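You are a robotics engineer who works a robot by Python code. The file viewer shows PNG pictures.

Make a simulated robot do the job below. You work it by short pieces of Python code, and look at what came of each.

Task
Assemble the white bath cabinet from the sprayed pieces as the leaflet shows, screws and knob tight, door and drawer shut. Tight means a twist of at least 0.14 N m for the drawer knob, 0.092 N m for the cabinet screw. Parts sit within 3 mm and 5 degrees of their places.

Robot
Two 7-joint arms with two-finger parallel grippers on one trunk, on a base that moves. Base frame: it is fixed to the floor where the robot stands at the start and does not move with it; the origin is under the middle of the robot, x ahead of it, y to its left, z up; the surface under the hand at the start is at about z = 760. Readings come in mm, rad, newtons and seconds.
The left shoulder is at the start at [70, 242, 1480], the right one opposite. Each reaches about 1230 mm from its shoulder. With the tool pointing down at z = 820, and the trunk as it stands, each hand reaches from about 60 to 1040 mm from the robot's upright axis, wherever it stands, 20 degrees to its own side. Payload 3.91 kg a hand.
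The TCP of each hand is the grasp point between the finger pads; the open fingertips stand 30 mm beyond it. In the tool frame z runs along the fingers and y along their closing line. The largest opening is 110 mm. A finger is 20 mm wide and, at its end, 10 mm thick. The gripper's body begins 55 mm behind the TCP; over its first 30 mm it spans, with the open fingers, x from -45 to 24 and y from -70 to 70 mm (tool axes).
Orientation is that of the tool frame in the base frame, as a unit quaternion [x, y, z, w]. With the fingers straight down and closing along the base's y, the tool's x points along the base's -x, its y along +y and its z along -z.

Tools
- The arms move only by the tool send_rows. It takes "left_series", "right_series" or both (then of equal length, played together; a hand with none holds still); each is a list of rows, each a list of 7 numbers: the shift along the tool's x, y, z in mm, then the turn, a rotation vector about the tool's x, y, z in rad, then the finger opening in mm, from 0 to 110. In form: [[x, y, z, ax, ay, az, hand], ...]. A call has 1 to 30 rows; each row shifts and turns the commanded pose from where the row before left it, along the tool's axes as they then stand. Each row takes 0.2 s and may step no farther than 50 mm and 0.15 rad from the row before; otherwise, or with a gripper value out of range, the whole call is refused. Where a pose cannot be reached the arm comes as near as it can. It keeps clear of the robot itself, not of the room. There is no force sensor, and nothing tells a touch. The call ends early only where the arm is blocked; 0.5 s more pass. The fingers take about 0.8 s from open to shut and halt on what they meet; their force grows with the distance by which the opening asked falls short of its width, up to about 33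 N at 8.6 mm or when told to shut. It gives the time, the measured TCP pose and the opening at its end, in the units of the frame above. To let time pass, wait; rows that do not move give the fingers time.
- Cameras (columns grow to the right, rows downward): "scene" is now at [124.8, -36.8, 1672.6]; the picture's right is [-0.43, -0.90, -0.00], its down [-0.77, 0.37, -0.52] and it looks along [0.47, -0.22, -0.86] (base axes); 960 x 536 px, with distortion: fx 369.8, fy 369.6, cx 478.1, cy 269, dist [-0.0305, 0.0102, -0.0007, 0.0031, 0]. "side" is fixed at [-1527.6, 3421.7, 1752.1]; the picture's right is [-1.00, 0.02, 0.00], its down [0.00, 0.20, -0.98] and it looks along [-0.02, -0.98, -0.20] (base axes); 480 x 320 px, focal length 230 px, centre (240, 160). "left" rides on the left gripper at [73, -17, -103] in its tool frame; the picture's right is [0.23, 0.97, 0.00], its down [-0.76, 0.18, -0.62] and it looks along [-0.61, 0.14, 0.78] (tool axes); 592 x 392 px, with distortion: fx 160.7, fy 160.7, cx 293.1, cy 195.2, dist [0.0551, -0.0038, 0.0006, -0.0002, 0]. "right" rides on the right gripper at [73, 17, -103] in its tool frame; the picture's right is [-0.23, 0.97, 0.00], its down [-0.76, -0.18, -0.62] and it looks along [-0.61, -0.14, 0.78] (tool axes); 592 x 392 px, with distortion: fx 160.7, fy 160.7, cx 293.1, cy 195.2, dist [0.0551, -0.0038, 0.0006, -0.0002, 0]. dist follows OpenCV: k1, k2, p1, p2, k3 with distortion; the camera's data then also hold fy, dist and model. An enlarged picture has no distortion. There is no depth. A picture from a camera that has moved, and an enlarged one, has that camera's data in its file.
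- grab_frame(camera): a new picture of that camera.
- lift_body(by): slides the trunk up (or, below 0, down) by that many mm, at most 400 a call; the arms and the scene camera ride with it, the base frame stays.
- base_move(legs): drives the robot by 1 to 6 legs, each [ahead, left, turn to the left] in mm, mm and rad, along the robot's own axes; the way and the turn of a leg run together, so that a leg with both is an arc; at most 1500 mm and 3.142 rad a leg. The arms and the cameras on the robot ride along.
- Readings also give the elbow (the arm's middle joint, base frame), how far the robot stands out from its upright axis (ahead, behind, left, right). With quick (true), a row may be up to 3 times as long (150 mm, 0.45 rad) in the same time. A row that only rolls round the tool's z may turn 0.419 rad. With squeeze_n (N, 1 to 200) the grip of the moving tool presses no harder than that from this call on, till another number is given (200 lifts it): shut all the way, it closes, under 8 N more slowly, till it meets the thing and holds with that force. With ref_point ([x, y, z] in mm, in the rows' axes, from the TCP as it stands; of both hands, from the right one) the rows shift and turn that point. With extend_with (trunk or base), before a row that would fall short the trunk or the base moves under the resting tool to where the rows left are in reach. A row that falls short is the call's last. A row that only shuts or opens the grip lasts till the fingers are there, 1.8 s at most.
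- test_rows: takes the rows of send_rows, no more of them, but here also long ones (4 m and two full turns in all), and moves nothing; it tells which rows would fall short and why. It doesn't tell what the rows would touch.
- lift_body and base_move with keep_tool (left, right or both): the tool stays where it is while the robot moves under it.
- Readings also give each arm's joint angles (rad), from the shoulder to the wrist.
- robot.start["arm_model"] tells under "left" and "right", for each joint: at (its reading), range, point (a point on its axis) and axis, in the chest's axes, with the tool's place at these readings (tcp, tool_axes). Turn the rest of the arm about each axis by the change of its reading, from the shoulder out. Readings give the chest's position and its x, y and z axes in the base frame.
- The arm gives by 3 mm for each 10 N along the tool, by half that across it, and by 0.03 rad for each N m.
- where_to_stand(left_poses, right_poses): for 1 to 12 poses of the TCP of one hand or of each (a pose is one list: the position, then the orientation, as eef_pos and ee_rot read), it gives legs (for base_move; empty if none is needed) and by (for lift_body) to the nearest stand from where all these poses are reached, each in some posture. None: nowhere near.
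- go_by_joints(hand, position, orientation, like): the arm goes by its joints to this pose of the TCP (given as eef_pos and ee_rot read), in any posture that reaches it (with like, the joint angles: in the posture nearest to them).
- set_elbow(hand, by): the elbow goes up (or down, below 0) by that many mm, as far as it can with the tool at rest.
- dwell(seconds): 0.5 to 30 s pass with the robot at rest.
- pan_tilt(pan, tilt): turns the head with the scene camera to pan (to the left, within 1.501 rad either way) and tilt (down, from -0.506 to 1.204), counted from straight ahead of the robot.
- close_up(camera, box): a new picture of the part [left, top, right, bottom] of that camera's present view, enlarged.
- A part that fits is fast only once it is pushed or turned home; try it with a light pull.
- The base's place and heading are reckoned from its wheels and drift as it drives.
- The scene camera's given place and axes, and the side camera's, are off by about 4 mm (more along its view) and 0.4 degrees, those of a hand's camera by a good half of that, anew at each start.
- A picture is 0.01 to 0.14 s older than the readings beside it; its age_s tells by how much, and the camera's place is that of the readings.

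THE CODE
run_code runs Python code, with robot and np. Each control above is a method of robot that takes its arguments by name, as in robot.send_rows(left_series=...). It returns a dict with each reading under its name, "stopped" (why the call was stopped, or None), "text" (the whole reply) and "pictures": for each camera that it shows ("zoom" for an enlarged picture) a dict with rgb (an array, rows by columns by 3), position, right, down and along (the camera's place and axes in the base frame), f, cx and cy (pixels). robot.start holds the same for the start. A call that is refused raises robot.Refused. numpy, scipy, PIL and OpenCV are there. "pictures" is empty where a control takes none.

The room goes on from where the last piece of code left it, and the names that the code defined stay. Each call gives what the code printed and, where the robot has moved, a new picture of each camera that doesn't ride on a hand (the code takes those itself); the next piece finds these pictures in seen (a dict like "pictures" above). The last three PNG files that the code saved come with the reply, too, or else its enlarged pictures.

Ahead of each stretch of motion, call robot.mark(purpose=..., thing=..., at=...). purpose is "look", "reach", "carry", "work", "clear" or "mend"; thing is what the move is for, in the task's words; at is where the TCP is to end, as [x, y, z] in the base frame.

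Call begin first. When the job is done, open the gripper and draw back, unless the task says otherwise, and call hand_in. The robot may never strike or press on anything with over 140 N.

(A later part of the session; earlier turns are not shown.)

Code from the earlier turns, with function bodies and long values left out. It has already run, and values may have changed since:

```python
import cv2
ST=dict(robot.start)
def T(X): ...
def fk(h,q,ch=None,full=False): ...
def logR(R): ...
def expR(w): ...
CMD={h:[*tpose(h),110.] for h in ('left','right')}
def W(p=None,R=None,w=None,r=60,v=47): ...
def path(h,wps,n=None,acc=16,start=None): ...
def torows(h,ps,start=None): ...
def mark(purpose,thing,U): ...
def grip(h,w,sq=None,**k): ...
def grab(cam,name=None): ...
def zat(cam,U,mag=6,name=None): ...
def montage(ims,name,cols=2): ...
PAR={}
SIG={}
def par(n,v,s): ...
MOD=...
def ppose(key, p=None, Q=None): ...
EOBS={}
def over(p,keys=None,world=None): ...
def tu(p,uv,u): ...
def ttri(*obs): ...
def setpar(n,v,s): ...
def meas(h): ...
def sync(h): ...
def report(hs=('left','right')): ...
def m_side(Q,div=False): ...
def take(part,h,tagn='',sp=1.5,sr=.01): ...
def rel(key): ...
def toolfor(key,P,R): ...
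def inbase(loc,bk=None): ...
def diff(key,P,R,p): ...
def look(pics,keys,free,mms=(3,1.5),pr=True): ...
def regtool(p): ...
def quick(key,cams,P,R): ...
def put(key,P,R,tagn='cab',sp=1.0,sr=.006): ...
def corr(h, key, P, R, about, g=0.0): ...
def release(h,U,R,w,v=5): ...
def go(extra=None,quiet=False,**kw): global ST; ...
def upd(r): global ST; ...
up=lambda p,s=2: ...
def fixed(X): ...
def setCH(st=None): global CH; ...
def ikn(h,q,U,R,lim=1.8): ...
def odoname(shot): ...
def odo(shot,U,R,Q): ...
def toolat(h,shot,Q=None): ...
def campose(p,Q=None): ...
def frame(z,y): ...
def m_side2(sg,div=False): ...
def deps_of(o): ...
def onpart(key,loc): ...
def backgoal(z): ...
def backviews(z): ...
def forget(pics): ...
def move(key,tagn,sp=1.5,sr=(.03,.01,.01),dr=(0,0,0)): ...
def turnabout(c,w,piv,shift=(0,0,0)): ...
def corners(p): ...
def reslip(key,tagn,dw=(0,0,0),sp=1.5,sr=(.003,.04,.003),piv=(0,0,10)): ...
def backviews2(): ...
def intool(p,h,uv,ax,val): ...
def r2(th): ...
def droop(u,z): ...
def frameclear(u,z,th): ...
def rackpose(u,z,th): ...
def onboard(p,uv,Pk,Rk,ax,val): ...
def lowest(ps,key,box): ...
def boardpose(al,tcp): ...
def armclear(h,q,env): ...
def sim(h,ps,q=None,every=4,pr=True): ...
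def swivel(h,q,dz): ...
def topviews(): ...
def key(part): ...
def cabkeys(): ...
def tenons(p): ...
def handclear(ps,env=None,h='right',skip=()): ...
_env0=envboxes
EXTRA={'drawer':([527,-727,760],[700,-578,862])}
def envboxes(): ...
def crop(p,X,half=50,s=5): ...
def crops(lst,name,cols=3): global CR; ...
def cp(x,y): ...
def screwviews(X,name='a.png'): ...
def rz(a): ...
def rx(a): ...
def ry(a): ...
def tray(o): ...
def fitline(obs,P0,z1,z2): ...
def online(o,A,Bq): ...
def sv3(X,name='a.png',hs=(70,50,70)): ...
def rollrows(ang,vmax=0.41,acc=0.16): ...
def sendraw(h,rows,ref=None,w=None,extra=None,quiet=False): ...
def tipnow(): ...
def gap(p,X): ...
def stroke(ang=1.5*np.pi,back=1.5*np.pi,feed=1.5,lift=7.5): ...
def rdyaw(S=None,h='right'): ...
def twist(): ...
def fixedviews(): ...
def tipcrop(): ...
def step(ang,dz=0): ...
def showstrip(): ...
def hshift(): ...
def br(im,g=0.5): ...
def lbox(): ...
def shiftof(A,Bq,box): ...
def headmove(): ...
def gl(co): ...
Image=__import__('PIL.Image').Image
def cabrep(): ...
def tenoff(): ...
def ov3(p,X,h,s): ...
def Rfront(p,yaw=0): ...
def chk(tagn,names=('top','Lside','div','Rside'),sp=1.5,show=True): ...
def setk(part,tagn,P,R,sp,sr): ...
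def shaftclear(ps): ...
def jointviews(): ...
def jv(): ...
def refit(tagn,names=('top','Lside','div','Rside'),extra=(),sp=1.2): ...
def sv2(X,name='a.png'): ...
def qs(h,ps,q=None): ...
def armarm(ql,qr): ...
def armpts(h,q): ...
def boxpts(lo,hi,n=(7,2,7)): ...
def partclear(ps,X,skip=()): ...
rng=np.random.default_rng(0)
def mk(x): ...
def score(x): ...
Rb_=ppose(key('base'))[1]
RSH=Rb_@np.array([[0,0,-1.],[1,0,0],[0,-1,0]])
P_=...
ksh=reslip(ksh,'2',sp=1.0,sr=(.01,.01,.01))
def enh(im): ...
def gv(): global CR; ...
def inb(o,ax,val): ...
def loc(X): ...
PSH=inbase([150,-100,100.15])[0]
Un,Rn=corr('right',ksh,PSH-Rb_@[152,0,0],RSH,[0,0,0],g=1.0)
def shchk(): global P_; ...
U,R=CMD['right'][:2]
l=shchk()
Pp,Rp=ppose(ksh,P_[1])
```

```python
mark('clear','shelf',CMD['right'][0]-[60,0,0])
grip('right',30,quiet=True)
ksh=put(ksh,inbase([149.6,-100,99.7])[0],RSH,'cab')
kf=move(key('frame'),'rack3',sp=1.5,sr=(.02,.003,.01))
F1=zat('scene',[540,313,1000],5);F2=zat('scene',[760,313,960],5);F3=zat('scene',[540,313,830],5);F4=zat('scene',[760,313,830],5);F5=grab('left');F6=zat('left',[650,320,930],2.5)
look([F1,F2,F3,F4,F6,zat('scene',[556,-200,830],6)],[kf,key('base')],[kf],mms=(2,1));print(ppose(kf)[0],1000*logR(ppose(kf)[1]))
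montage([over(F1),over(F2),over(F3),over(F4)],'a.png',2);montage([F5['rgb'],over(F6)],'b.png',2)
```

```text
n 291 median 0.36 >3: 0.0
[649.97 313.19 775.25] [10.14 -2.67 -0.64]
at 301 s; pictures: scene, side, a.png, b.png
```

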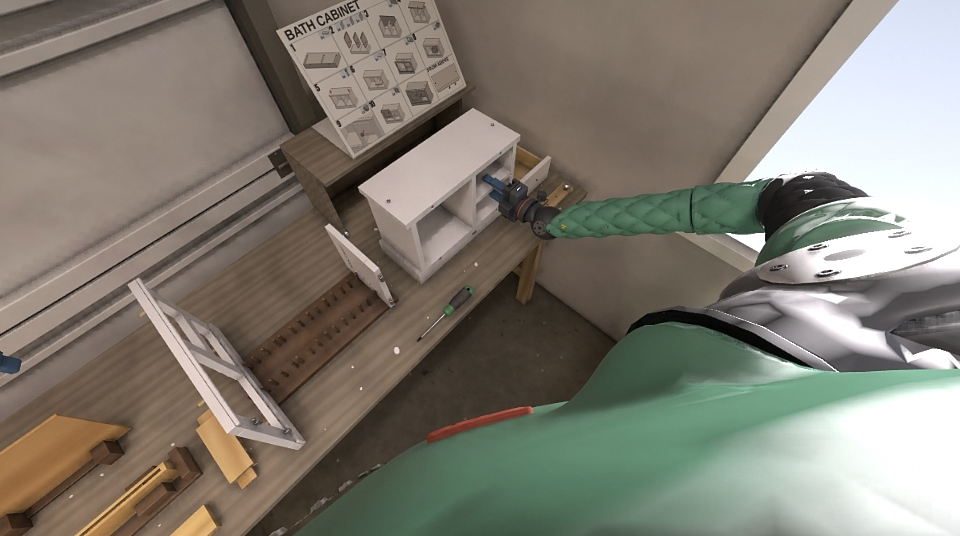

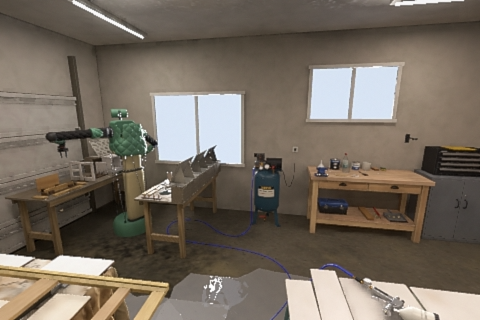

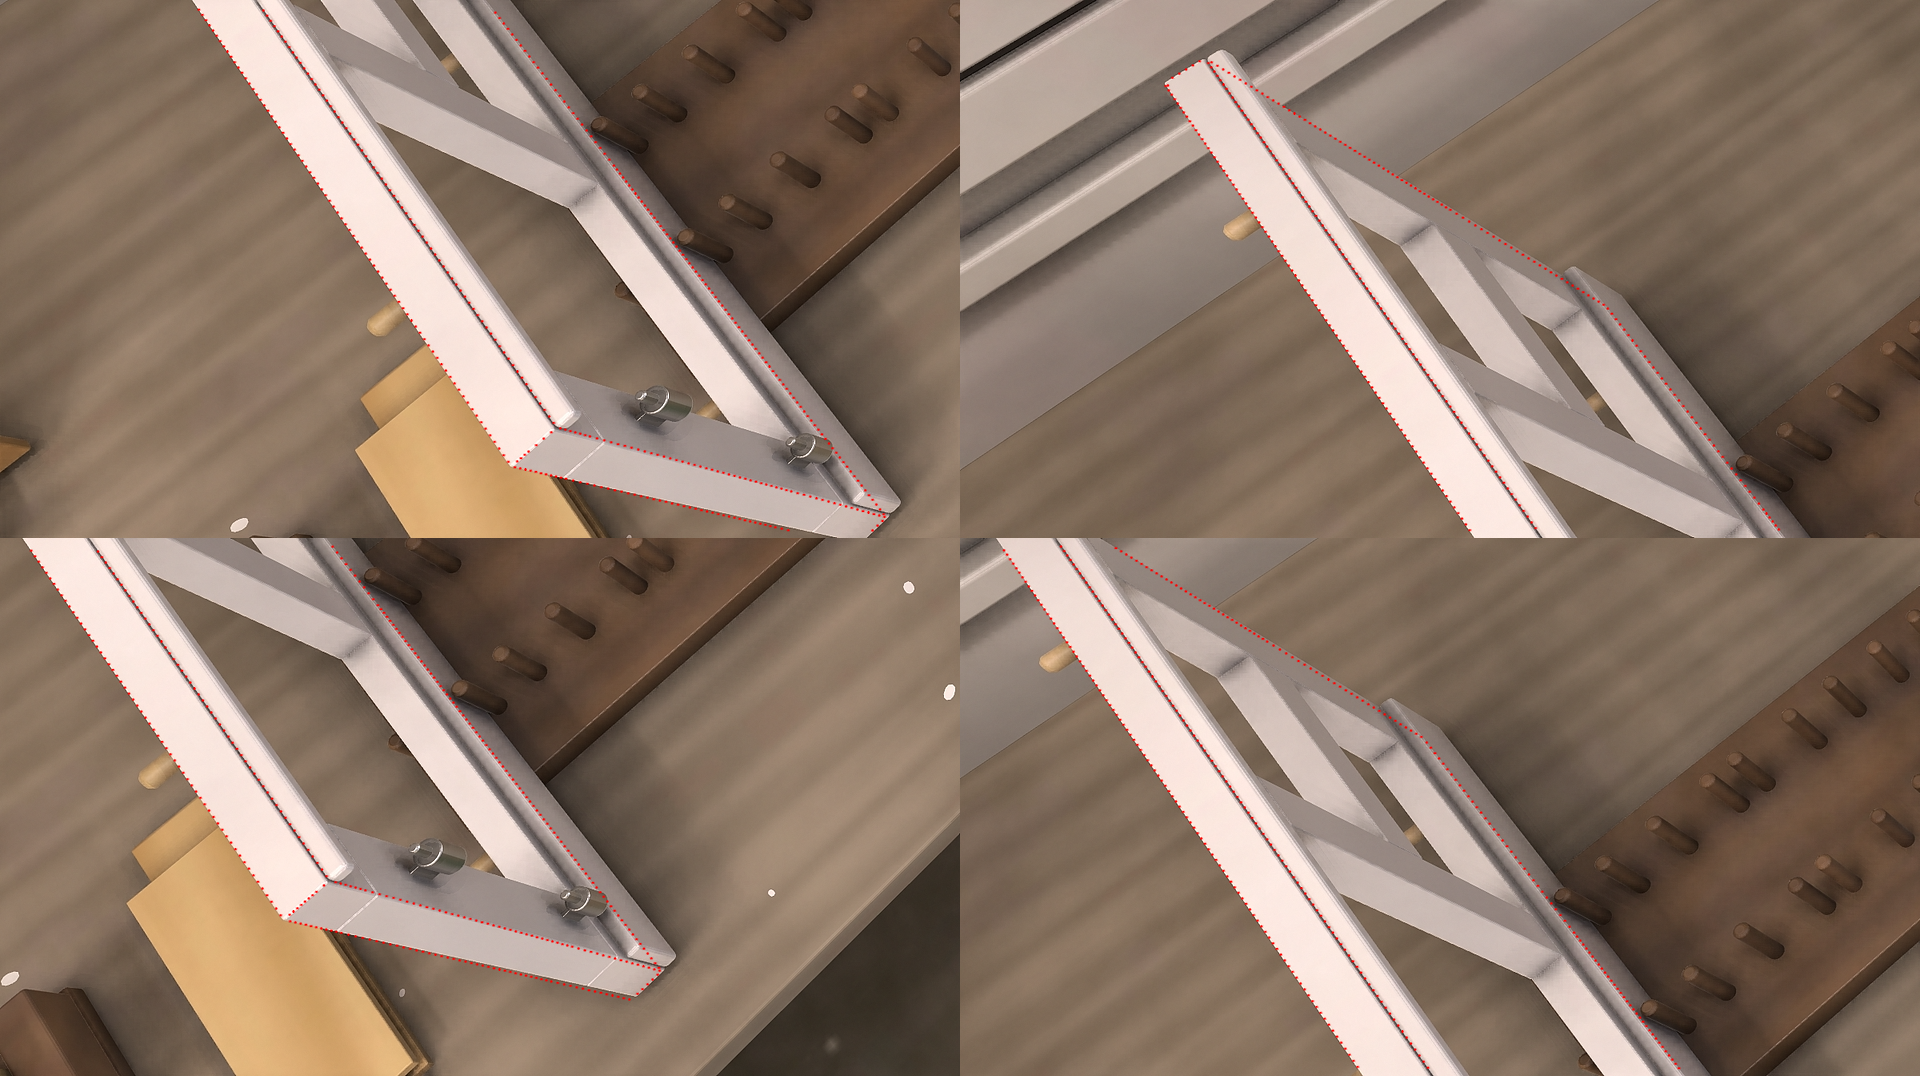

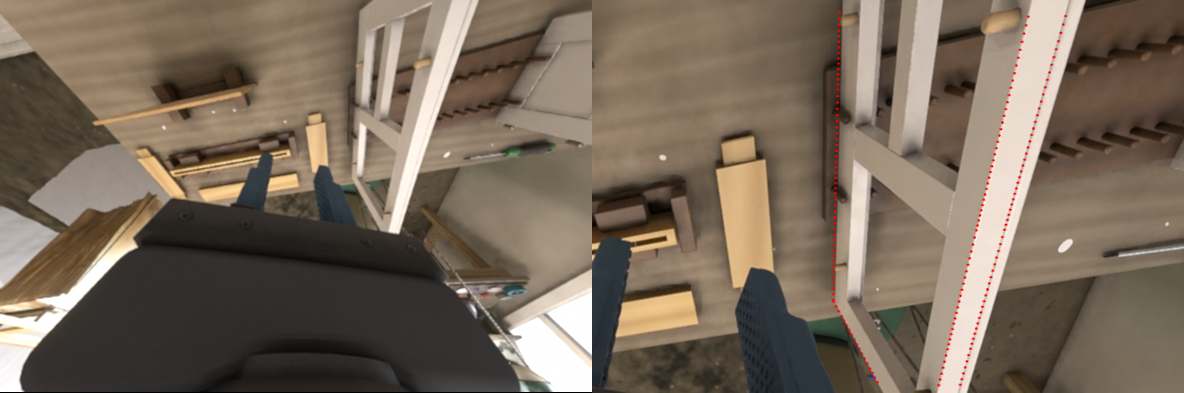

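```python
def onk(k,o,ax,val):
    P,R=ppose(k,o[0]) if '@right' in k or '@left' in k else ppose(k);a,d=tray(o);a=(a-P)@R;d=d@R;return (a+d*(val-a[ax])/d[ax]).round(1)
for nm,p,uv,y in [('stile near bottom front',F1,(597,187),-8),('stile near bottom rear',F1,(570,207),8),('mid rail far top front',F2,(472,222),-8),('mid rail far top rear',F2,(442,246),8),('bottom rail far front',F2,(620,307),-8),('bottom far rear',F2,(596,331),8),('stile far front edge',F2,(652,428),-8),('stile far front edge2',F2,(485,345),-8),('left stile inner front',F1,(558,372),-8),('left stile inner front2',F1,(780,432),-8),('mid rail under front',F2,(522,254),-8)]:
    print(nm,onk(kf,(p,uv),1,y))
Xs=[onpart(kf,l_) for l_ in ([-120,18,260],[120,18,260],[120,18,42],[-120,18,42],[-180,-15,200],[-180,-15,90])]
crops([(zat('scene',X_,6),X_,50,4) for X_ in Xs]+[(zat('left',X_,6),X_,66,400/132) for X_ in Xs[:4]]+[(zat('scene',inbase(l_)[0],6),inbase(l_)[0],33,400/66) for l_ in ([0,120,209.5],[0,-120,209.5],[0,120,-8],[0,-120,-8])],'a.png',cols=5)
```

```text
stile near bottom front [ 4.5 -8.  50.3]
stile near bottom rear [12.3  8.  39.5]
mid rail far top front [166.8  -8.  157.2]
mid rail far top rear [170.2   8.  151.8]
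bottom rail far front [173.   -8.   43.2]
bottom far rear [174.8   8.   36.9]
stile far front edge [ 39.  -8. 125.]
stile far front edge2 [ 34.6  -8.  236.9]
left stile inner front [-166.6   -8.   239. ]
left stile inner front2 [-157.6   -8.    56. ]
mid rail under front [164.2  -8.  124.8]
at 301 s; pictures: a.png
```

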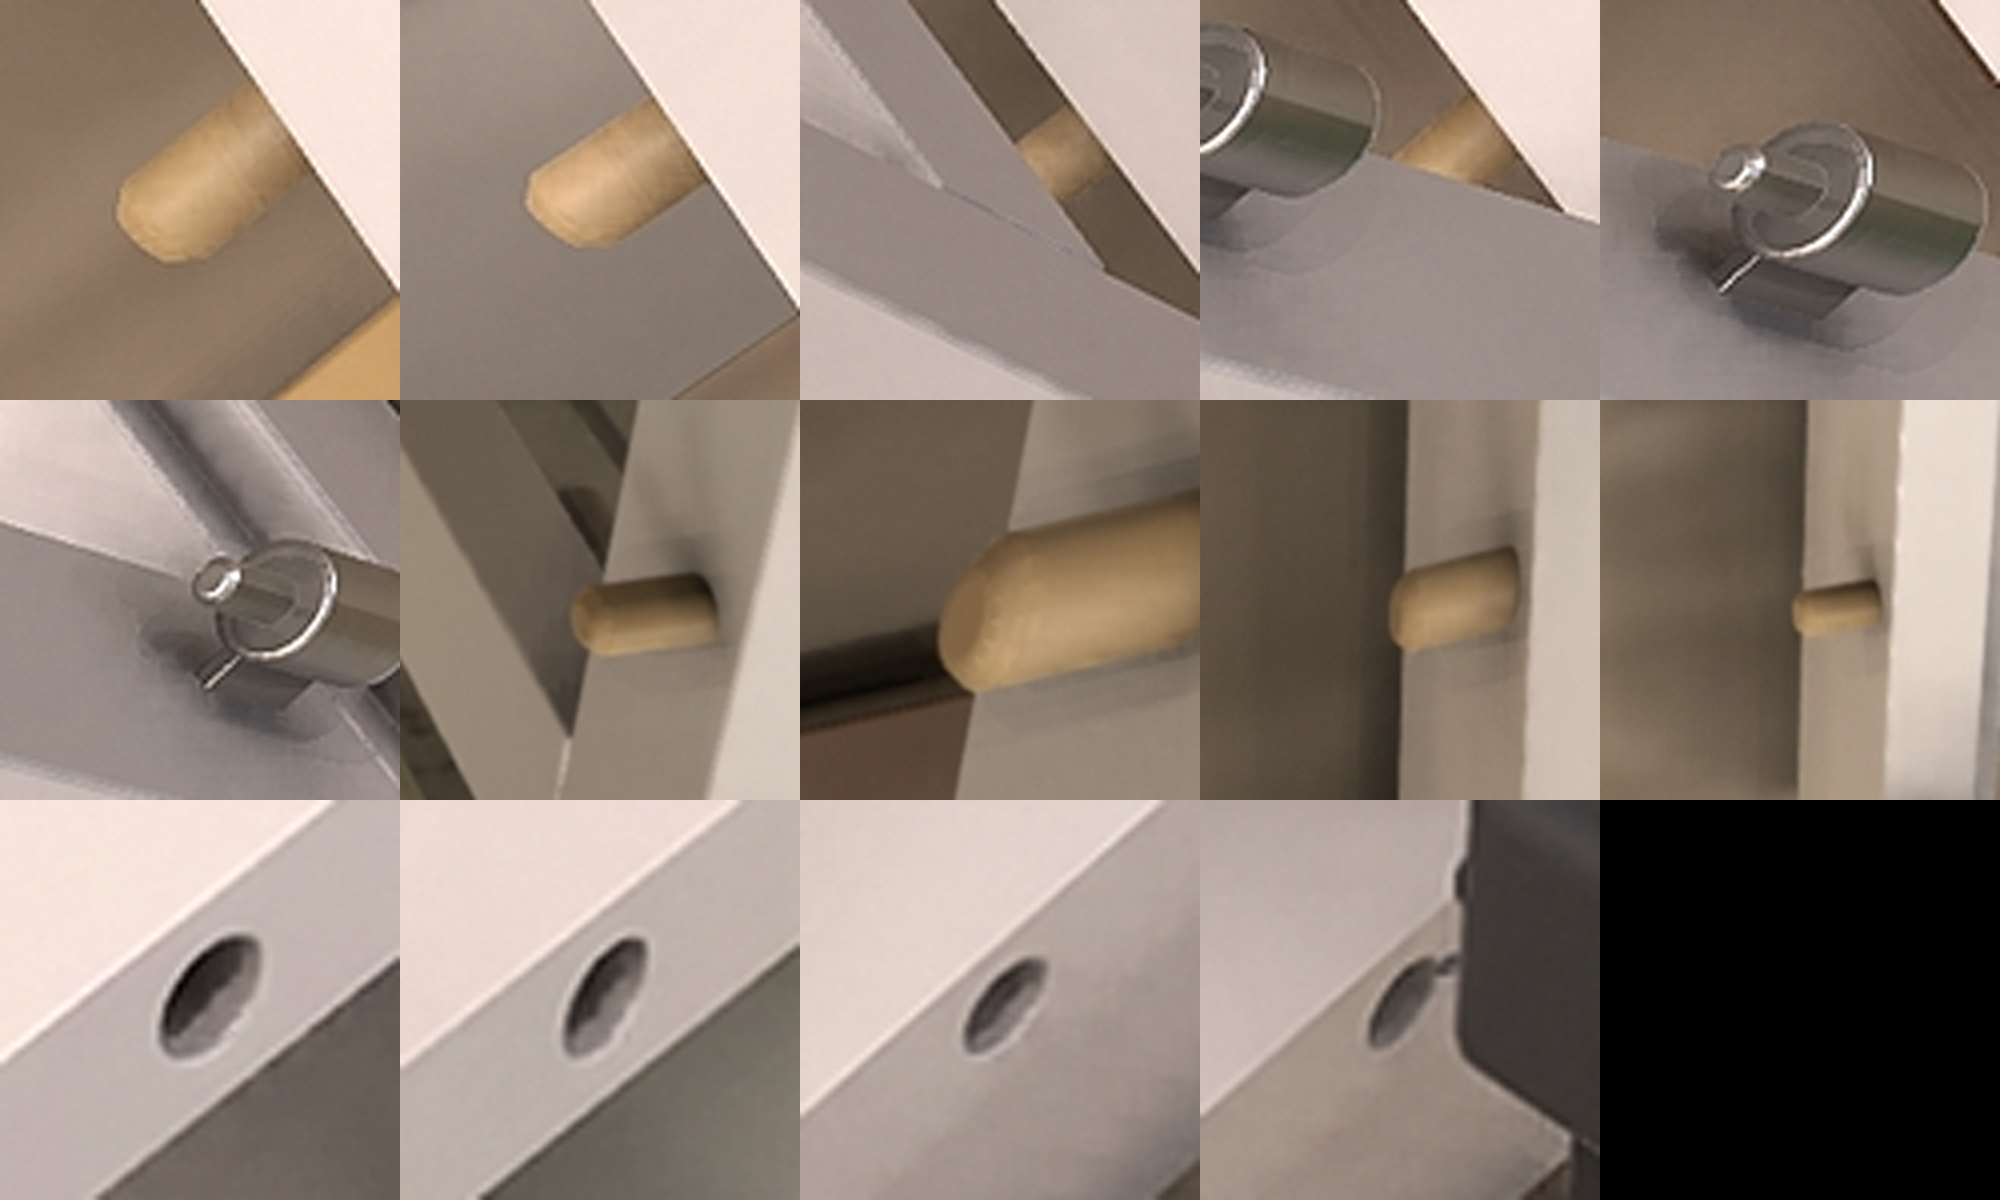

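```python
Pf,Rf=ppose(kf)
for a_,b_ in (((140,232),(583,622)),((548,215),(962,613))):
    X_,e_=ttri(cp(*a_),cp(*b_));print('dowel tip',((X_-Pf)@Rf).round(1),e_)
print('low dowel roots',onk(kf,cp(1512,582),1,8),onk(kf,cp(1876,605),1,8),'top near root',onk(kf,cp(706,606),1,8))
for xy in ((211,996),(606,996),(1005,1005),(1402,1003)): print('hole',inb(cp(*xy),0,-0.3))
def Rstile(p): return frame([0,np.cos(p),-np.sin(p)],[1,0,0])
print(Rstile(0.5).round(2))
U,R=sync('right')
for pit_ in (0.35,0.6):
    Rg=Rstile(pit_);Gf=Pf+Rf@[20,0,185]-17*Rg[:,2]
    Rmid=frame([0.75,0.35,-0.55],[0.3,-0.8,-0.5])
    ps=path('right',[W(U-[70,0,0],R,32,r=30,v=35),W([490,-250,1080],expR(0.45*logR(Rg@R.T))@R,45,r=120),W(Gf-130*Rg[:,2]+[-20,0,25],Rg,55,r=70),W(Gf-60*Rg[:,2],Rg,55,v=30),W(Gf,Rg)])
    print(pit_,Gf.round(),len(ps));q,*_=sim('right',ps,every=5);print(handclear(ps[2:],skip=('frame','shelf')))
    Rg2=rz(-np.pi/2)@Rg;Gc=inbase([-8,-20,135])[0]-17*Rg2[:,2]
    ps2=path('right',[W(Gf+[0,0,55],Rg,0,r=25),W([450,200,1040],rz(-1.1)@Rg,r=120),W([440,-50,1000],Rg2,r=100),W(Gc+[-60,0,12],Rg2,r=30),W(Gc,Rg2)],start=ps[-1])
    print(len(ps2));sim('right',ps2,q=q,every=4)
```

```text
dowel tip [-120.3   21.1  262.4] [0.0, 0.0]
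dowel tip [120.2  21.  261.6] [0.2, 0.2]
low dowel roots [119.8   8.   50.8] [-118.3    8.    50.2] top near root [-120.     8.   262.8]
hole [ -0.3 119.7 209.9]
hole [  -0.3 -119.7  210.6]
hole [ -0.3 120.   -7.8]
hole [  -0.3 -119.4   -7.3]
[[-0.    1.    0.  ]
 [ 0.48  0.    0.88]
 [ 0.88  0.   -0.48]]
0.35 [669. 295. 966.] 30
4 [ 491. -407.  953.] [ 0.5   1.14 -1.36  1.76 -1.87 -0.78  1.12] elb [ -69. -566. 1259.] wr [ 296. -436.  942.] (74, 'upper-win') 
9 [ 491. -292. 1045.] [ 0.65  1.16 -1.43  1.9  -2.32 -0.73  1.07] elb [ -49. -578. 1286.] wr [ 329. -395. 1014.] (62, 'upper-win') 
14 [ 530. -143. 1069.] [ 0.86  0.99 -1.57  1.93 -2.76 -0.6   1.09] elb [  56. -566. 1268.] wr [ 421. -300. 1054.] (74, 'upper-win') 
19 [ 592.   20. 1052.] [ 1.23  0.65 -1.95  1.83 -2.81 -0.51  0.92] elb [ 265. -505. 1316.] wr [ 538. -161. 1075.] (-15, 'fore-top@s9') 
24 [ 651.  180. 1026.] [ 1.43  0.23 -2.15  1.63 -2.85 -0.46  0.88] elb [ 436. -351. 1384.] wr [ 640.    4. 1096.] (78, 'fore-door@rack2') 
29 [669. 295. 966.] [ 1.32  0.03 -2.14  1.43 -2.85 -0.42  0.88] elb [ 471. -245. 1323.] wr [ 661.  120. 1038.] (93, 'fore-door@rack2') 
right min clearance (-15, 'fore-top@s9') max err 0.0 limit margin 0.01
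(0, 'Lside@s9', 17)
27
3 [ 632.  279. 1024.] [ 1.28  0.18 -2.    1.7  -2.81 -0.11  0.83] elb [ 435. -317. 1313.] wr [ 590.  107. 1096.] (107, 'fore-top@s9') 
7 [ 535.  237. 1033.] [ 0.5   0.38 -1.33  2.06 -2.84  0.58  0.31] elb [ 159. -323. 1034.] wr [ 416.  101. 1105.] (166, 'fore-frame@rack3') 
11 [ 457.  162. 1033.] [-0.54 -0.19 -0.52  2.26 -2.83  0.8  -0.76] elb [-205.  125. 1012.] wr [ 286.   90. 1105.] (225, 'fore-frame@rack3') 
15 [ 443.    8. 1009.] [-0.58 -0.2  -0.28  2.31 -2.81  0.68 -0.68] elb [-221.  127. 1020.] wr [ 257.   -9. 1082.] (266, 'fore-door@rack2') 
19 [ 452. -172.  987.] [-0.43 -0.04 -0.01  2.25 -2.6   0.7  -0.59] elb [-194.   14.  976.] wr [ 265. -169. 1059.] (235, 'fore-top@s9') 
23 [ 471. -357.  967.] [-0.28  0.25  0.14  2.05 -2.27  0.67 -0.62] elb [-173. -162.  969.] wr [ 284. -354. 1039.] (215, 'fore-top@s9') 
26 [ 532. -378.  953.] [-0.16  0.24  0.1   1.93 -2.28  0.67 -0.62] elb [-112. -181.  958.] wr [ 345. -374. 1025.] (154, 'fore-top@s9') 
right min clearance (97, 'fore-top@s9') max err 0.0 limit margin 0.01
0.6 [669. 297. 970.] 32
4 [ 491. -412.  949.] [ 0.51  1.15 -1.36  1.75 -1.86 -0.75  1.12] elb [ -69. -567. 1261.] wr [ 295. -441.  943.] (73, 'upper-win') 
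9 [ 490. -306. 1035.] [ 0.67  1.18 -1.45  1.9  -2.33 -0.67  1.1 ] elb [ -54. -582. 1297.] wr [ 325. -408. 1020.] (58, 'upper-win') 
14 [ 519. -171. 1078.] [ 0.93  1.07 -1.62  1.99 -2.8  -0.5   1.19] elb [  34. -583. 1304.] wr [ 404. -326. 1086.] (57, 'upper-win') 
19 [ 575.  -14. 1074.] [ 1.33  0.73 -2.01  1.94 -2.85 -0.37  1.06] elb [ 243. -534. 1365.] wr [ 512. -188. 1122.] (39, 'fore-top@s9') 
24 [ 632.  143. 1070.] [ 1.61  0.27 -2.24  1.8  -2.86 -0.3   1.04] elb [ 434. -372. 1475.] wr [ 613.  -20. 1168.] (127, 'fore-top@s9') 
29 [669. 273. 987.] [ 1.53 -0.04 -2.29  1.53 -2.86 -0.29  1.05] elb [ 500. -222. 1431.] wr [ 660.  119. 1102.] (144, 'fore-frame@rack3') 
31 [669. 297. 970.] [ 1.49 -0.08 -2.29  1.49 -2.86 -0.28  1.05] elb [ 504. -200. 1413.] wr [ 661.  144. 1084.] (117, 'fore-frame@rack3') 
right min clearance (39, 'fore-top@s9') max err 0.0 limit margin 0.0
(6, 'top@s9', 14)
27
3 [ 632.  281. 1027.] [ 1.51  0.05 -2.18  1.74 -2.81  0.01  1.06] elb [ 485. -266. 1428.] wr [ 594.  130. 1142.] (148, 'fore-frame@rack3') 
7 [ 535.  238. 1034.] [ 0.94  0.36 -1.69  2.08 -2.86  0.76  0.76] elb [ 312. -368. 1169.] wr [ 429.  118. 1148.] (155, 'fore-top@s9') 
11 [ 457.  162. 1033.] [-0.04  0.22 -0.79  2.27 -2.86  1.13 -0.02] elb [ -50. -159.  947.] wr [ 350.   56. 1157.] (238, 'fore-door@rack2') ERR 0.21
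15 [ 443.    9. 1010.] [-0.19  0.22 -0.46  2.32 -2.86  1.14 -0.03] elb [-120. -142.  953.] wr [ 334.  -63. 1148.] (205, 'fore-top@s9') ERR 0.27
19 [ 453. -172.  988.] [-0.36 -0.27  0.1   2.3  -2.79  1.1  -0.68] elb [-109.  112.  980.] wr [ 287. -168. 1103.] (220, 'fore-top@s9') 
23 [ 473. -357.  971.] [-0.15 -0.04  0.32  2.1  -2.52  1.17 -0.7 ] elb [-63. -49. 941.] wr [ 307. -354. 1085.] (196, 'fore-top@s9') 
26 [ 534. -378.  957.] [-0.05 -0.03  0.3   1.97 -2.55  1.14 -0.7 ] elb [ -9. -74. 939.] wr [ 368. -374. 1071.] (133, 'fore-top@s9') 
right min clearance (118, 'fore-frame@rack3') max err 0.267 limit margin 0.0
at 301 s; pictures: none, as the robot has not moved
```

```python
forget([F1,F2,F3,F4,F6]);PAR['d_frame'][2]=267.8;SIG['d_frame'][0][2]=267.8;PAR[kf][2]+=2;SIG[kf][0][2]+=2
look([F1,F2,F3,F4,F6],[kf],[kf],mms=(2,1));Pf,Rf=ppose(kf);print(Pf,1000*logR(Rf))
U,R=CMD['right'][:2]
Xfr=np.concatenate([boxpts([-200,-14,0],[200,8,268],(11,2,7)),np.array([[sx*120,21,z] for sx in(-1,1) for z in(42,260)])])
def slerp(Ra,Rb,t): return expR(t*logR(Rb@Ra.T))@Ra
for flip in (0,1):
  for pit_ in (0.8,1.0):
    Rg=Rstile(pit_)@(rz(np.pi) if flip else np.eye(3));Gf=Pf+Rf@[20,-12,190]
    Rdn=frame([0.35,0.05,-0.93],[0.2,-1,0]) if not flip else frame([0.3,0.05,-0.93],[-0.7,0.7,0])
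    ps=path('right',[W(U-[70,0,0],R,32,r=30,v=35),W([480,-330,1100],slerp(R,Rdn,0.6),45,r=100),W([560,-30,1120],slerp(Rdn,Rg,0.3),50,r=120),W(Gf-70*Rg[:,2],Rg,55,r=30),W(Gf,Rg)])
    q,c,e,m=sim('right',ps,pr=False);print(flip,pit_,len(ps),c,round(e,2),round(m,2),q.round(2),T(fk('right',q,full=True)[2])[3].round(),handclear(ps[3:],skip=('frame','shelf')))
    Rg2=rz(-np.pi/2)@Rg;Gc=inbase([-20,-20,140])[0]
    ps2=path('right',[W(Gf+[0,0,55],Rg,0,r=25),W([480,210,1040],rz(-1.1)@Rg,r=120),W([450,-50,1010],Rg2,r=100),W(Gc+[-50,0,22],Rg2,r=30),W(Gc,Rg2)],start=ps[-1])
    q2,c,e,m=sim('right',ps2,q=q,pr=False);print('    ',len(ps2),c,round(e,2),round(m,2),q2.round(2),T(fk('right',q2,full=True)[2])[3].round(),partclear(ps2[3:-4],(Xfr@Rf.T+Pf-Gf)@Rg,('frame',)))
```

```text
n 296 median 0.34 >3: 0.0
[650.56 312.81 777.21] [ 8.47 -4.1  -1.36]
0 0.8 34 25 0.0 0.0 [ 1.62 -0.2  -2.4   1.5   0.17  0.22 -1.84] [ 519. -140. 1476.] (33, 'top@s9', 3)
     27 36 0.0 0.06 [ 1.6   0.96 -2.47  1.96 -0.11 -0.55 -1.28] [ 134. -593. 1462.] (17, 'door@rack2', 9)
0 1.0 35 25 0.0 0.0 [ 1.78 -0.39 -2.57  1.5   0.37  0.22 -1.82] [ 518.  -40. 1549.] (33, 'top@s9', 3)
     27 43 0.0 0.01 [ 1.69  0.9  -2.52  1.95  0.34 -0.5  -1.6 ] [ 164. -584. 1492.] (17, 'door@rack2', 9)
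1 0.8 30 42 0.0 0.19 [ 0.89  0.09 -1.46  1.5   1.37 -0.92 -0.73] [ 371. -237. 1142.] (30, 'top@s9', 3)
     27 69 0.0 0.16 [ 0.51  1.09 -1.08  1.96  0.44 -0.66  0.79] [ -44. -562. 1247.] (17, 'door@rack2', 9)
1 1.0 30 42 0.0 0.19 [ 0.94  0.05 -1.5   1.5   1.24 -1.07 -0.59] [ 393. -222. 1162.] (30, 'top@s9', 3)
     27 59 0.0 0.17 [ 0.68  1.08 -1.22  1.95  0.68 -0.82  0.67] [ -10. -572. 1269.] (17, 'door@rack2', 9)
at 301 s; pictures: none, as the robot has not moved
```

```python
pit_=0.7;Rg=Rf@Rstile(pit_)@rz(np.pi);Gf=Pf+Rf@[20,-10,197]
Rdn=frame([0.3,0.05,-0.93],[-0.7,0.7,0])
def mkf(x):
    return path('right',[W(U-[65,0,0],R,32,r=28,v=35),W(np.array([470,-340,1085])+40*x[0:3],expR(x[3:6])@slerp(R,Rdn,0.6),45,r=110),W(np.array([560,-30,1120])+40*x[6:9],expR(x[9:12])@slerp(Rdn,Rg,0.3),50,r=130),W(Gf-75*Rg[:,2],Rg,58)])
def scf(x):
    ps=mkf(x);q,c,e,m=sim('right',ps,pr=False);hc=handclear(ps[3:],skip=('frame','shelf'))
    return min(c,55)+min(hc[0],30)+150*min(m,.18)-1000*(e>0.01)-2.5*len(ps),(c,len(ps),round(m,2),round(e,2),hc,q.round(2))
xb=np.zeros(12);sb=scf(xb);print(sb)
for it in range(70):
    x=xb+rng.normal(0,0.2,12)*(rng.random(12)<0.5);s_=scf(x)
    if s_[0]>sb[0]: xb,sb=x,s_
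ps=mkf(xb);print(xb.round(2),sb);sim('right',ps,every=4);print(armarm([np.array(ST['left_joint angles'])],qs('right',ps)))
tr=robot.test_rows(right_series=torows('right',ps)[:30])['text'][:200];print(tr)
```

```text
(np.float64(29.0), (42, 28, np.float64(0.19), np.float64(0.0), (33, 'top@s9', 2), array([ 0.91,  0.2 , -1.4 ,  1.61,  1.51, -0.91, -0.8 ])))
[-0.99  0.   -0.4  -0.22 -0.81  0.18  0.13  0.26  0.07  0.16 -0.5   0.19] (np.float64(44.5), (62, 27, np.float64(0.18), np.float64(0.0), (48, 'top@s9', 9), array([ 1.25,  0.19, -1.82,  1.61,  1.88, -0.55, -0.86])))
3 [ 479. -427.  953.] [ 0.45  1.17 -1.3   1.82 -1.58 -0.76  1.1 ] elb [ -87. -566. 1265.] wr [ 280. -424.  956.] (74, 'upper-win') 
7 [ 448. -313. 1067.] [ 0.44  1.26 -1.27  2.2  -1.23 -0.74  0.89] elb [-113. -578. 1306.] wr [ 249. -316. 1079.] (62, 'upper-win') 
11 [ 493. -192. 1094.] [ 0.69  1.13 -1.39  2.32 -0.4  -0.62  0.38] elb [ -29. -578. 1283.] wr [ 309. -230. 1163.] (62, 'upper-win') 
15 [ 543.  -72. 1112.] [ 1.03  0.91 -1.58  2.3   0.32 -0.67  0.15] elb [ 123. -562. 1294.] wr [ 398. -151. 1224.] (78, 'upper-win') 
19 [ 596.   58. 1093.] [ 1.23  0.62 -1.74  2.1   0.85 -0.57 -0.  ] elb [ 283. -495. 1321.] wr [ 505.  -57. 1223.] (154, 'fore-top@s9') 
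23 [ 649.  192. 1042.] [ 1.36  0.28 -1.92  1.77  1.66 -0.4  -0.6 ] elb [ 418. -368. 1355.] wr [ 616.   54. 1173.] (143, 'fore-top@s9') 
26 [ 669.  243. 1022.] [ 1.25  0.19 -1.82  1.61  1.88 -0.55 -0.86] elb [ 431. -318. 1303.] wr [ 660.  100. 1150.] (126, 'fore-top@s9') 
right min clearance (62, 'upper-win') max err 0.001 limit margin 0.18
(216, 26)
every row is in reach
at 301 s; pictures: scene, side
```

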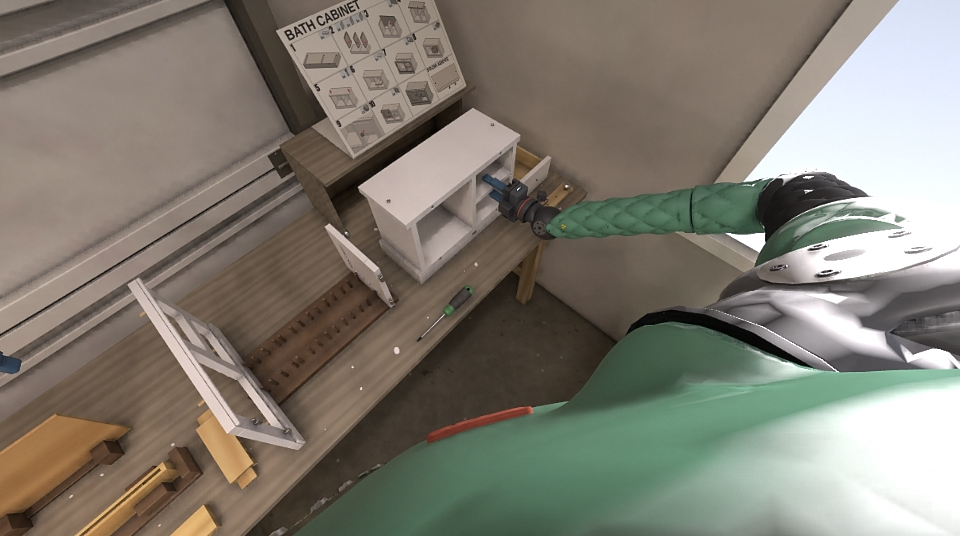

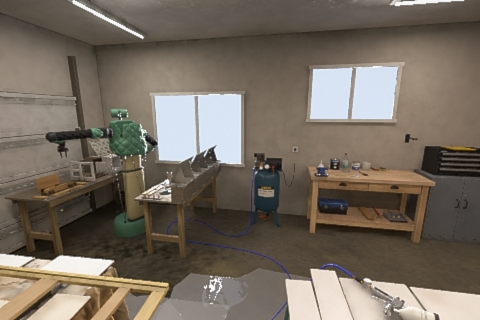

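```python
print([(b[0]+b[1]@[0,0,30]).round() for b in ps[:4]])
mark('reach','face frame',Gf)
go(right=ps)
pr=grab('right');Z1=zat('right',onpart(kf,[0,0,130]),1.5)
montage([pr['rgb'],over(Z1)],'a.png',2)
```

```text
[array([ 583., -457.,  913.]), array([ 560., -457.,  913.]), array([ 526., -450.,  922.]), array([ 509., -427.,  953.])]
t 306.7 rows 27
right at [ 671.2  242.  1021.3] err [ 1.8 -1.3 -0.7] mrad [ 2.  2. -3.] read-cam [-0.6  8.2 -0.4] w 57.6 q [ 1.25  0.18 -1.83  1.59  1.91 -0.55 -0.9 ] elb [ 430. -314. 1307.]
at 307 s; pictures: scene, side, a.png
```

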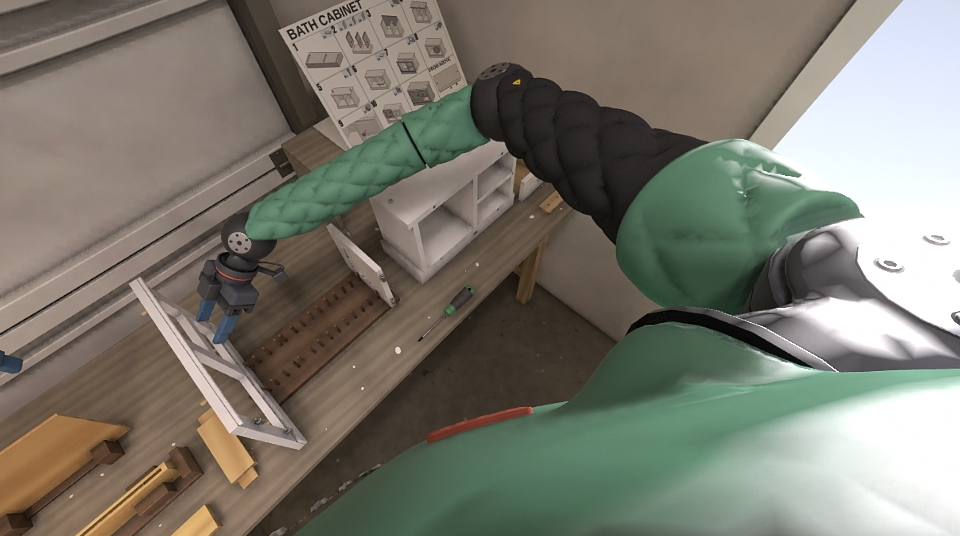

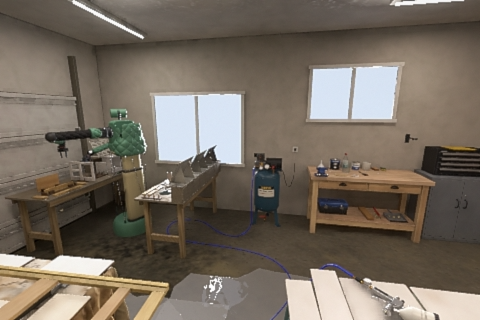

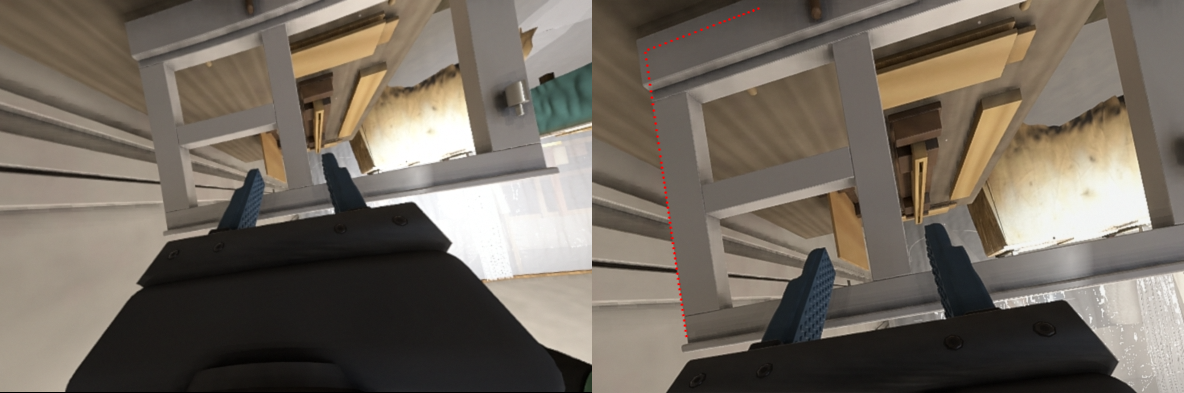

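```python
for nm,uv in [('stile top far',(280,279)),('stile top near',(319,272)),('stile bot far',(240,43)),('stile bot near',(276,33)),('R top',(128,310)),('R bot',(95,93)),('mid lo far',(111,184)),('mid hi far',(115,212)),('mid lo',(257,148)),('mid hi',(262,177)),('L top',(583,225))]: print(nm,onk(kf,(Z1,uv),1,-8))
```

```text
stile top far [ 34.6  -8.  238.1]
stile top near [  5.   -8.  238.5]
stile bot far [33.  -8.  49.5]
stile bot near [ 4.  -8.  51.1]
R top [164.6  -8.  239.5]
R bot [164.7  -8.   50.6]
mid lo far [162.6  -8.  132.1]
mid hi far [162.9  -8.  156.4]
mid lo [ 34.3  -8.  135.1]
mid hi [ 34.5  -8.  158.3]
L top [-165.9   -8.   240.9]
at 307 s; pictures: none, as the robot has not moved
```

```python
forget([F1,F2,F3,F4,F6])
for kk in [kk for kk,o in EOBS.items() if o[1].startswith('frame')]: del EOBS[kk]
PAR.pop('d_frame');par('d_frame',[399.7,15.9,267.8,-165,5,35,165,50,134,158,239,6,6,5,38],np.array([.3,.3,.4,1,1,1,1,1,1,1,1,1.5,2,1.5,4]))
def m_frame(Q):
    L,t,H,xl,x2,x3,xr,z1,z2,z3,z4,td,th,bd,bh=Q['d_frame'];a=t/2
    bx=[([-L/2,-a,0],[L/2,a,z1]),([-L/2,-a,z4],[L/2,a,H]),([-L/2,-a,z1],[xl,a,z4]),([x2,-a,z1],[x3,a,z4]),([xr,-a,z1],[L/2,a,z4]),([x3,-a,z2],[xr,a,z3]),([-L/2,-a-td,H-th],[L/2,-a,H]),([-L/2,-a-bd,0],[L/2,-a,bh])]
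    e=[[[-L/2,a,H],[L/2,a,H]],[[-L/2,a,0],[L/2,a,0]],[[-L/2,-a,H],[L/2,-a,H]]]
    for x in(-L/2,L/2): e+=[[[x,a,0],[x,a,H]],[[x,-a,bh+6],[x,-a,H-th-3]],[[x,-a,H],[x,a,H]],[[x,-a,0],[x,a,0]]]
    for xa,xb_,za,zb in((xl,x2,z1,z4),(x3,xr,z1,z2),(x3,xr,z3,z4)):
        for y in(-a,a): e+=[[[xa,y,za],[xb_,y,za]],[[xa,y,zb],[xb_,y,zb]],[[xa,y,za],[xa,y,zb]],[[xb_,y,za],[xb_,y,zb]]]
    return np.array(e,float),bx
MOD['frame']=m_frame
def envboxes():
    o=[(n,P,R,([-200,-14,0],[200,8,268]) if n.startswith('frame') else b) for n,P,R,b in _env0()]
    return o+[(n,np.zeros(3),np.eye(3),b) for n,b in EXTRA.items()]
print(deps_of((Z1,kf,0,0)))
FP=[F1,F2,F3,F4,F6,zat('right',onpart(kf,[100,0,110]),2.5),zat('right',onpart(kf,[-90,0,130]),2.2),zat('right',onpart(kf,[100,0,220]),3),zat('right',onpart(kf,[-120,0,230]),2.5),zat('scene',[650,313,930],4)]
look(FP,[kf],[kf,'d_frame'],mms=(2,1.2,0.8));Pf,Rf=ppose(kf);print(Pf,1000*logR(Rf),PAR['d_frame'].round(1))
montage([over(p) for p in FP[5:9]],'a.png',2);Image.fromarray(over(FP[9])).save('b.png')
```

```text
{'cam_right', 'd_frame', 'frame@rack3', 'odo1', 'n_right_133'}
n 1349 median 0.24 >3: 0.0
[648.94 310.88 776.83] [ 0.74  0.23 -0.58] [ 399.8   15.6  267.9 -165.9    5.    34.7  165.7   49.7  133.5  157.7  239.5    6.     6.     5.    38. ]
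at 307 s; pictures: a.png, b.png
```

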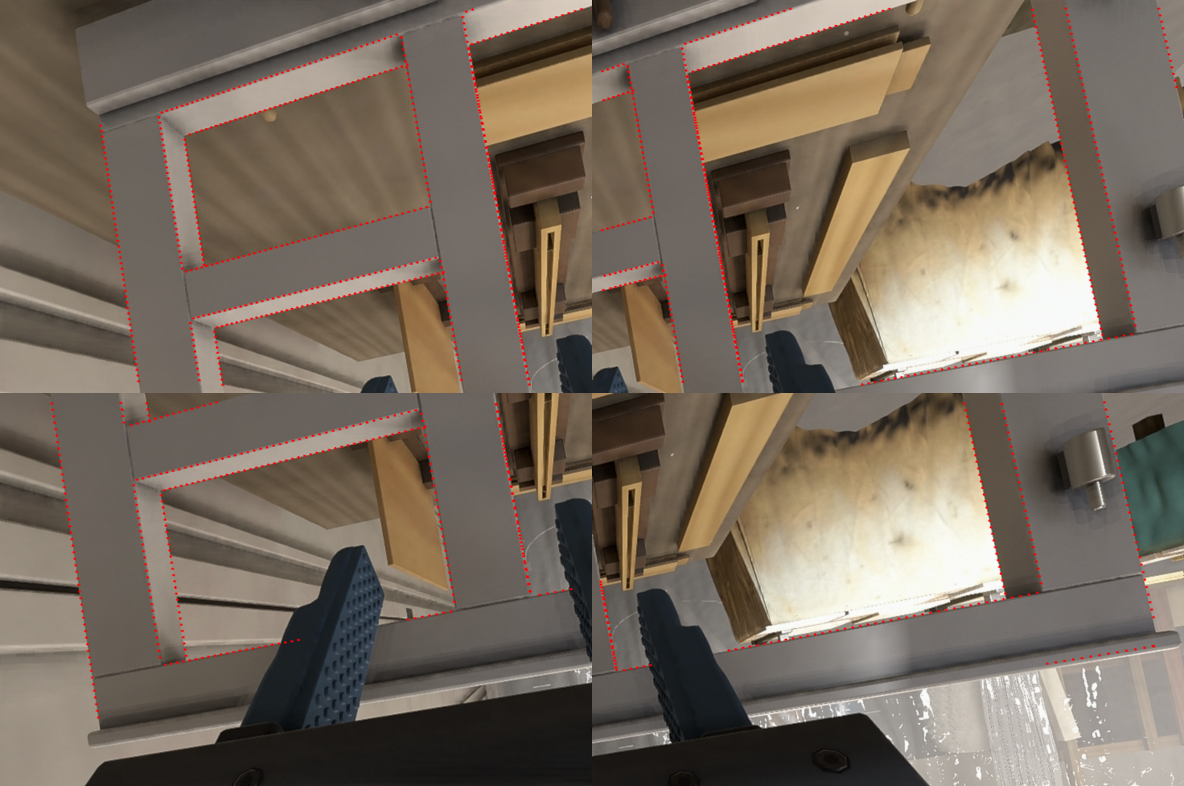

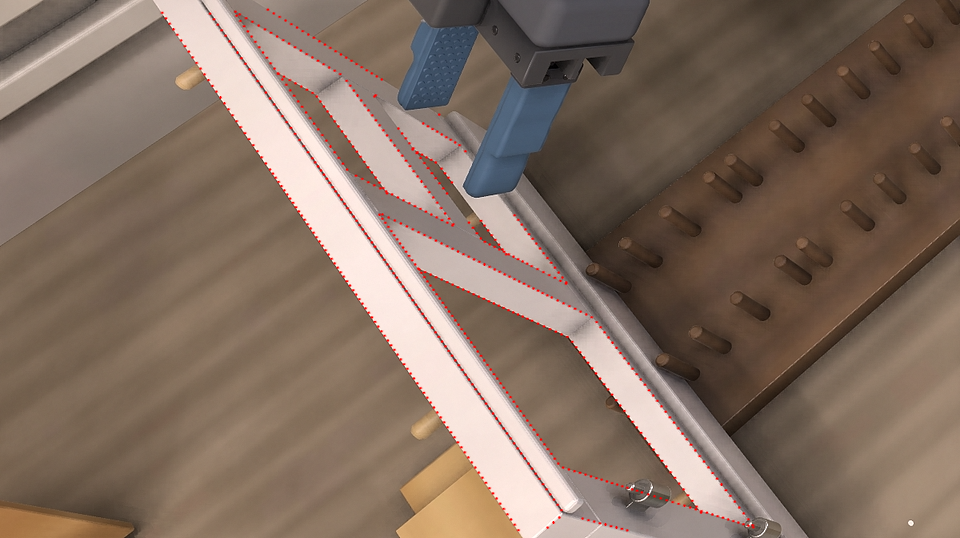

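```python
import inspect
ps_=grab('scene');pr_=grab('right')
Image.fromarray(over(ps_)).save('a.png')
Image.fromarray(cv2.resize(over(pr_,[kf]),None,fx=2,fy=2)).save('b.png')
Pf,Rf=ppose(kf);print(Pf,Rf.round(3));print(CMD['right'],meas('right'))
```

```text
[648.94 310.88 776.83] [[ 1.  0.  0.]
 [-0.  1. -0.]
 [-0.  0.  1.]]
[array([ 669.46,  243.35, 1022.02]), array([[ 0.  , -1.  ,  0.  ],
       [-0.64,  0.  ,  0.77],
       [-0.77, -0.  , -0.64]]), 58.0] (array([ 671.05,  241.77, 1020.78]), array([[-0.  , -1.  ,  0.  ],
       [-0.64,  0.  ,  0.77],
       [-0.77, -0.  , -0.64]]))
at 307 s; pictures: a.png, b.png
```

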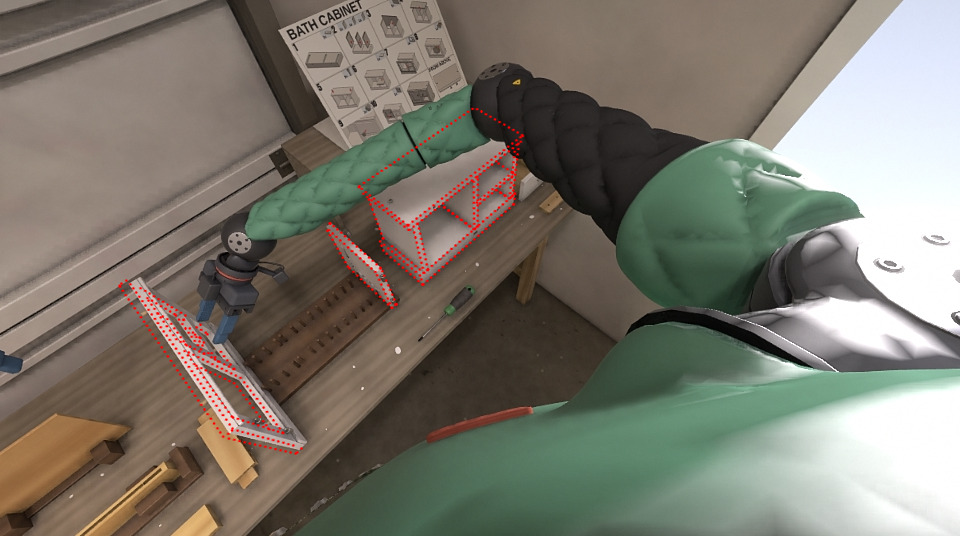

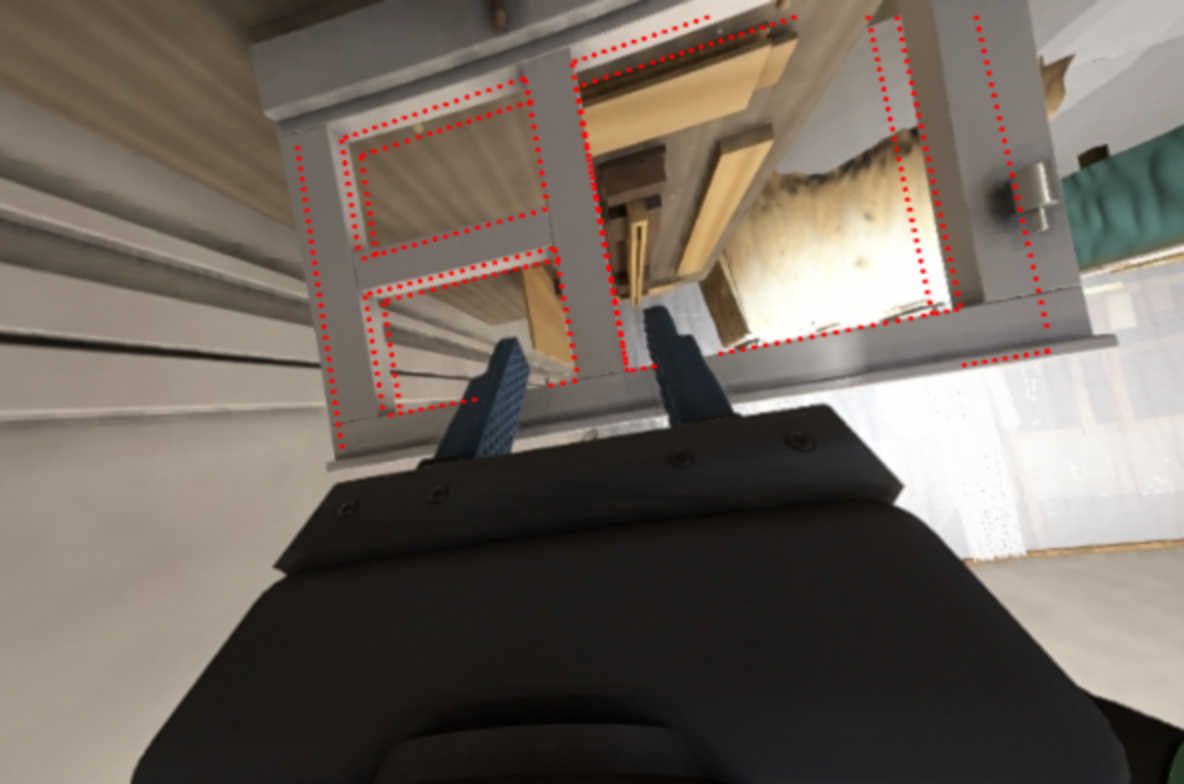

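```python
z1=zat('scene',[650,310,900],3.5)
Image.fromarray(over(z1,[kf])).save('a.png')
print(MOD['frame'] if not callable(MOD['frame']) else '')
```

```text
at 307 s; pictures: a.png
```

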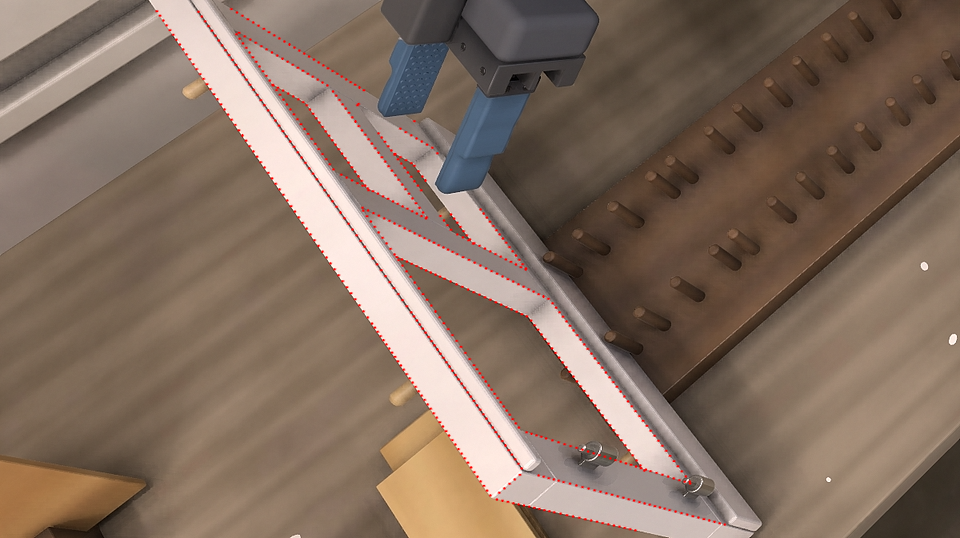

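```python
Pf,Rf=ppose(kf);Rg=Rf@Rstile(0.7)@rz(np.pi);Gf=Pf+Rf@np.array([20,-10,197.])
print(Gf,Rg.round(3));sync('right')
ps=path('right',[W(Gf,Rg,46,v=30)])
print(sim('right',ps,pr=False));print(handclear(ps,skip=('frame',)))
mark('reach','face frame',Gf)
go(right=ps)
pr_=grab('right');Image.fromarray(cv2.resize(over(pr_,[kf]),None,fx=2,fy=2)).save('b.png')
z1=zat('scene',Gf,5);Image.fromarray(over(z1,[kf])).save('a.png')
```

```text
[668.98 300.72 973.82] [[-0.   -1.    0.  ]
 [-0.64  0.    0.77]
 [-0.77  0.   -0.64]]
(array([ 1.21,  0.07, -1.87,  1.5 ,  1.87, -0.5 , -0.86]), 102, np.float64(0.0009702164522591783), np.float64(0.47514529782871473))
(153, 'wood', 4)
t 308.1 rows 5
right at [669.9 301.  974.9] err [0.9 0.3 1.1] mrad [ 3. -4. -3.] read-cam [-1.7  7.2  0.4] w 46.8 q [ 1.2   0.07 -1.86  1.49  1.87 -0.51 -0.89] elb [ 446. -259. 1275.]
at 308 s; pictures: scene, side, b.png, a.png
```

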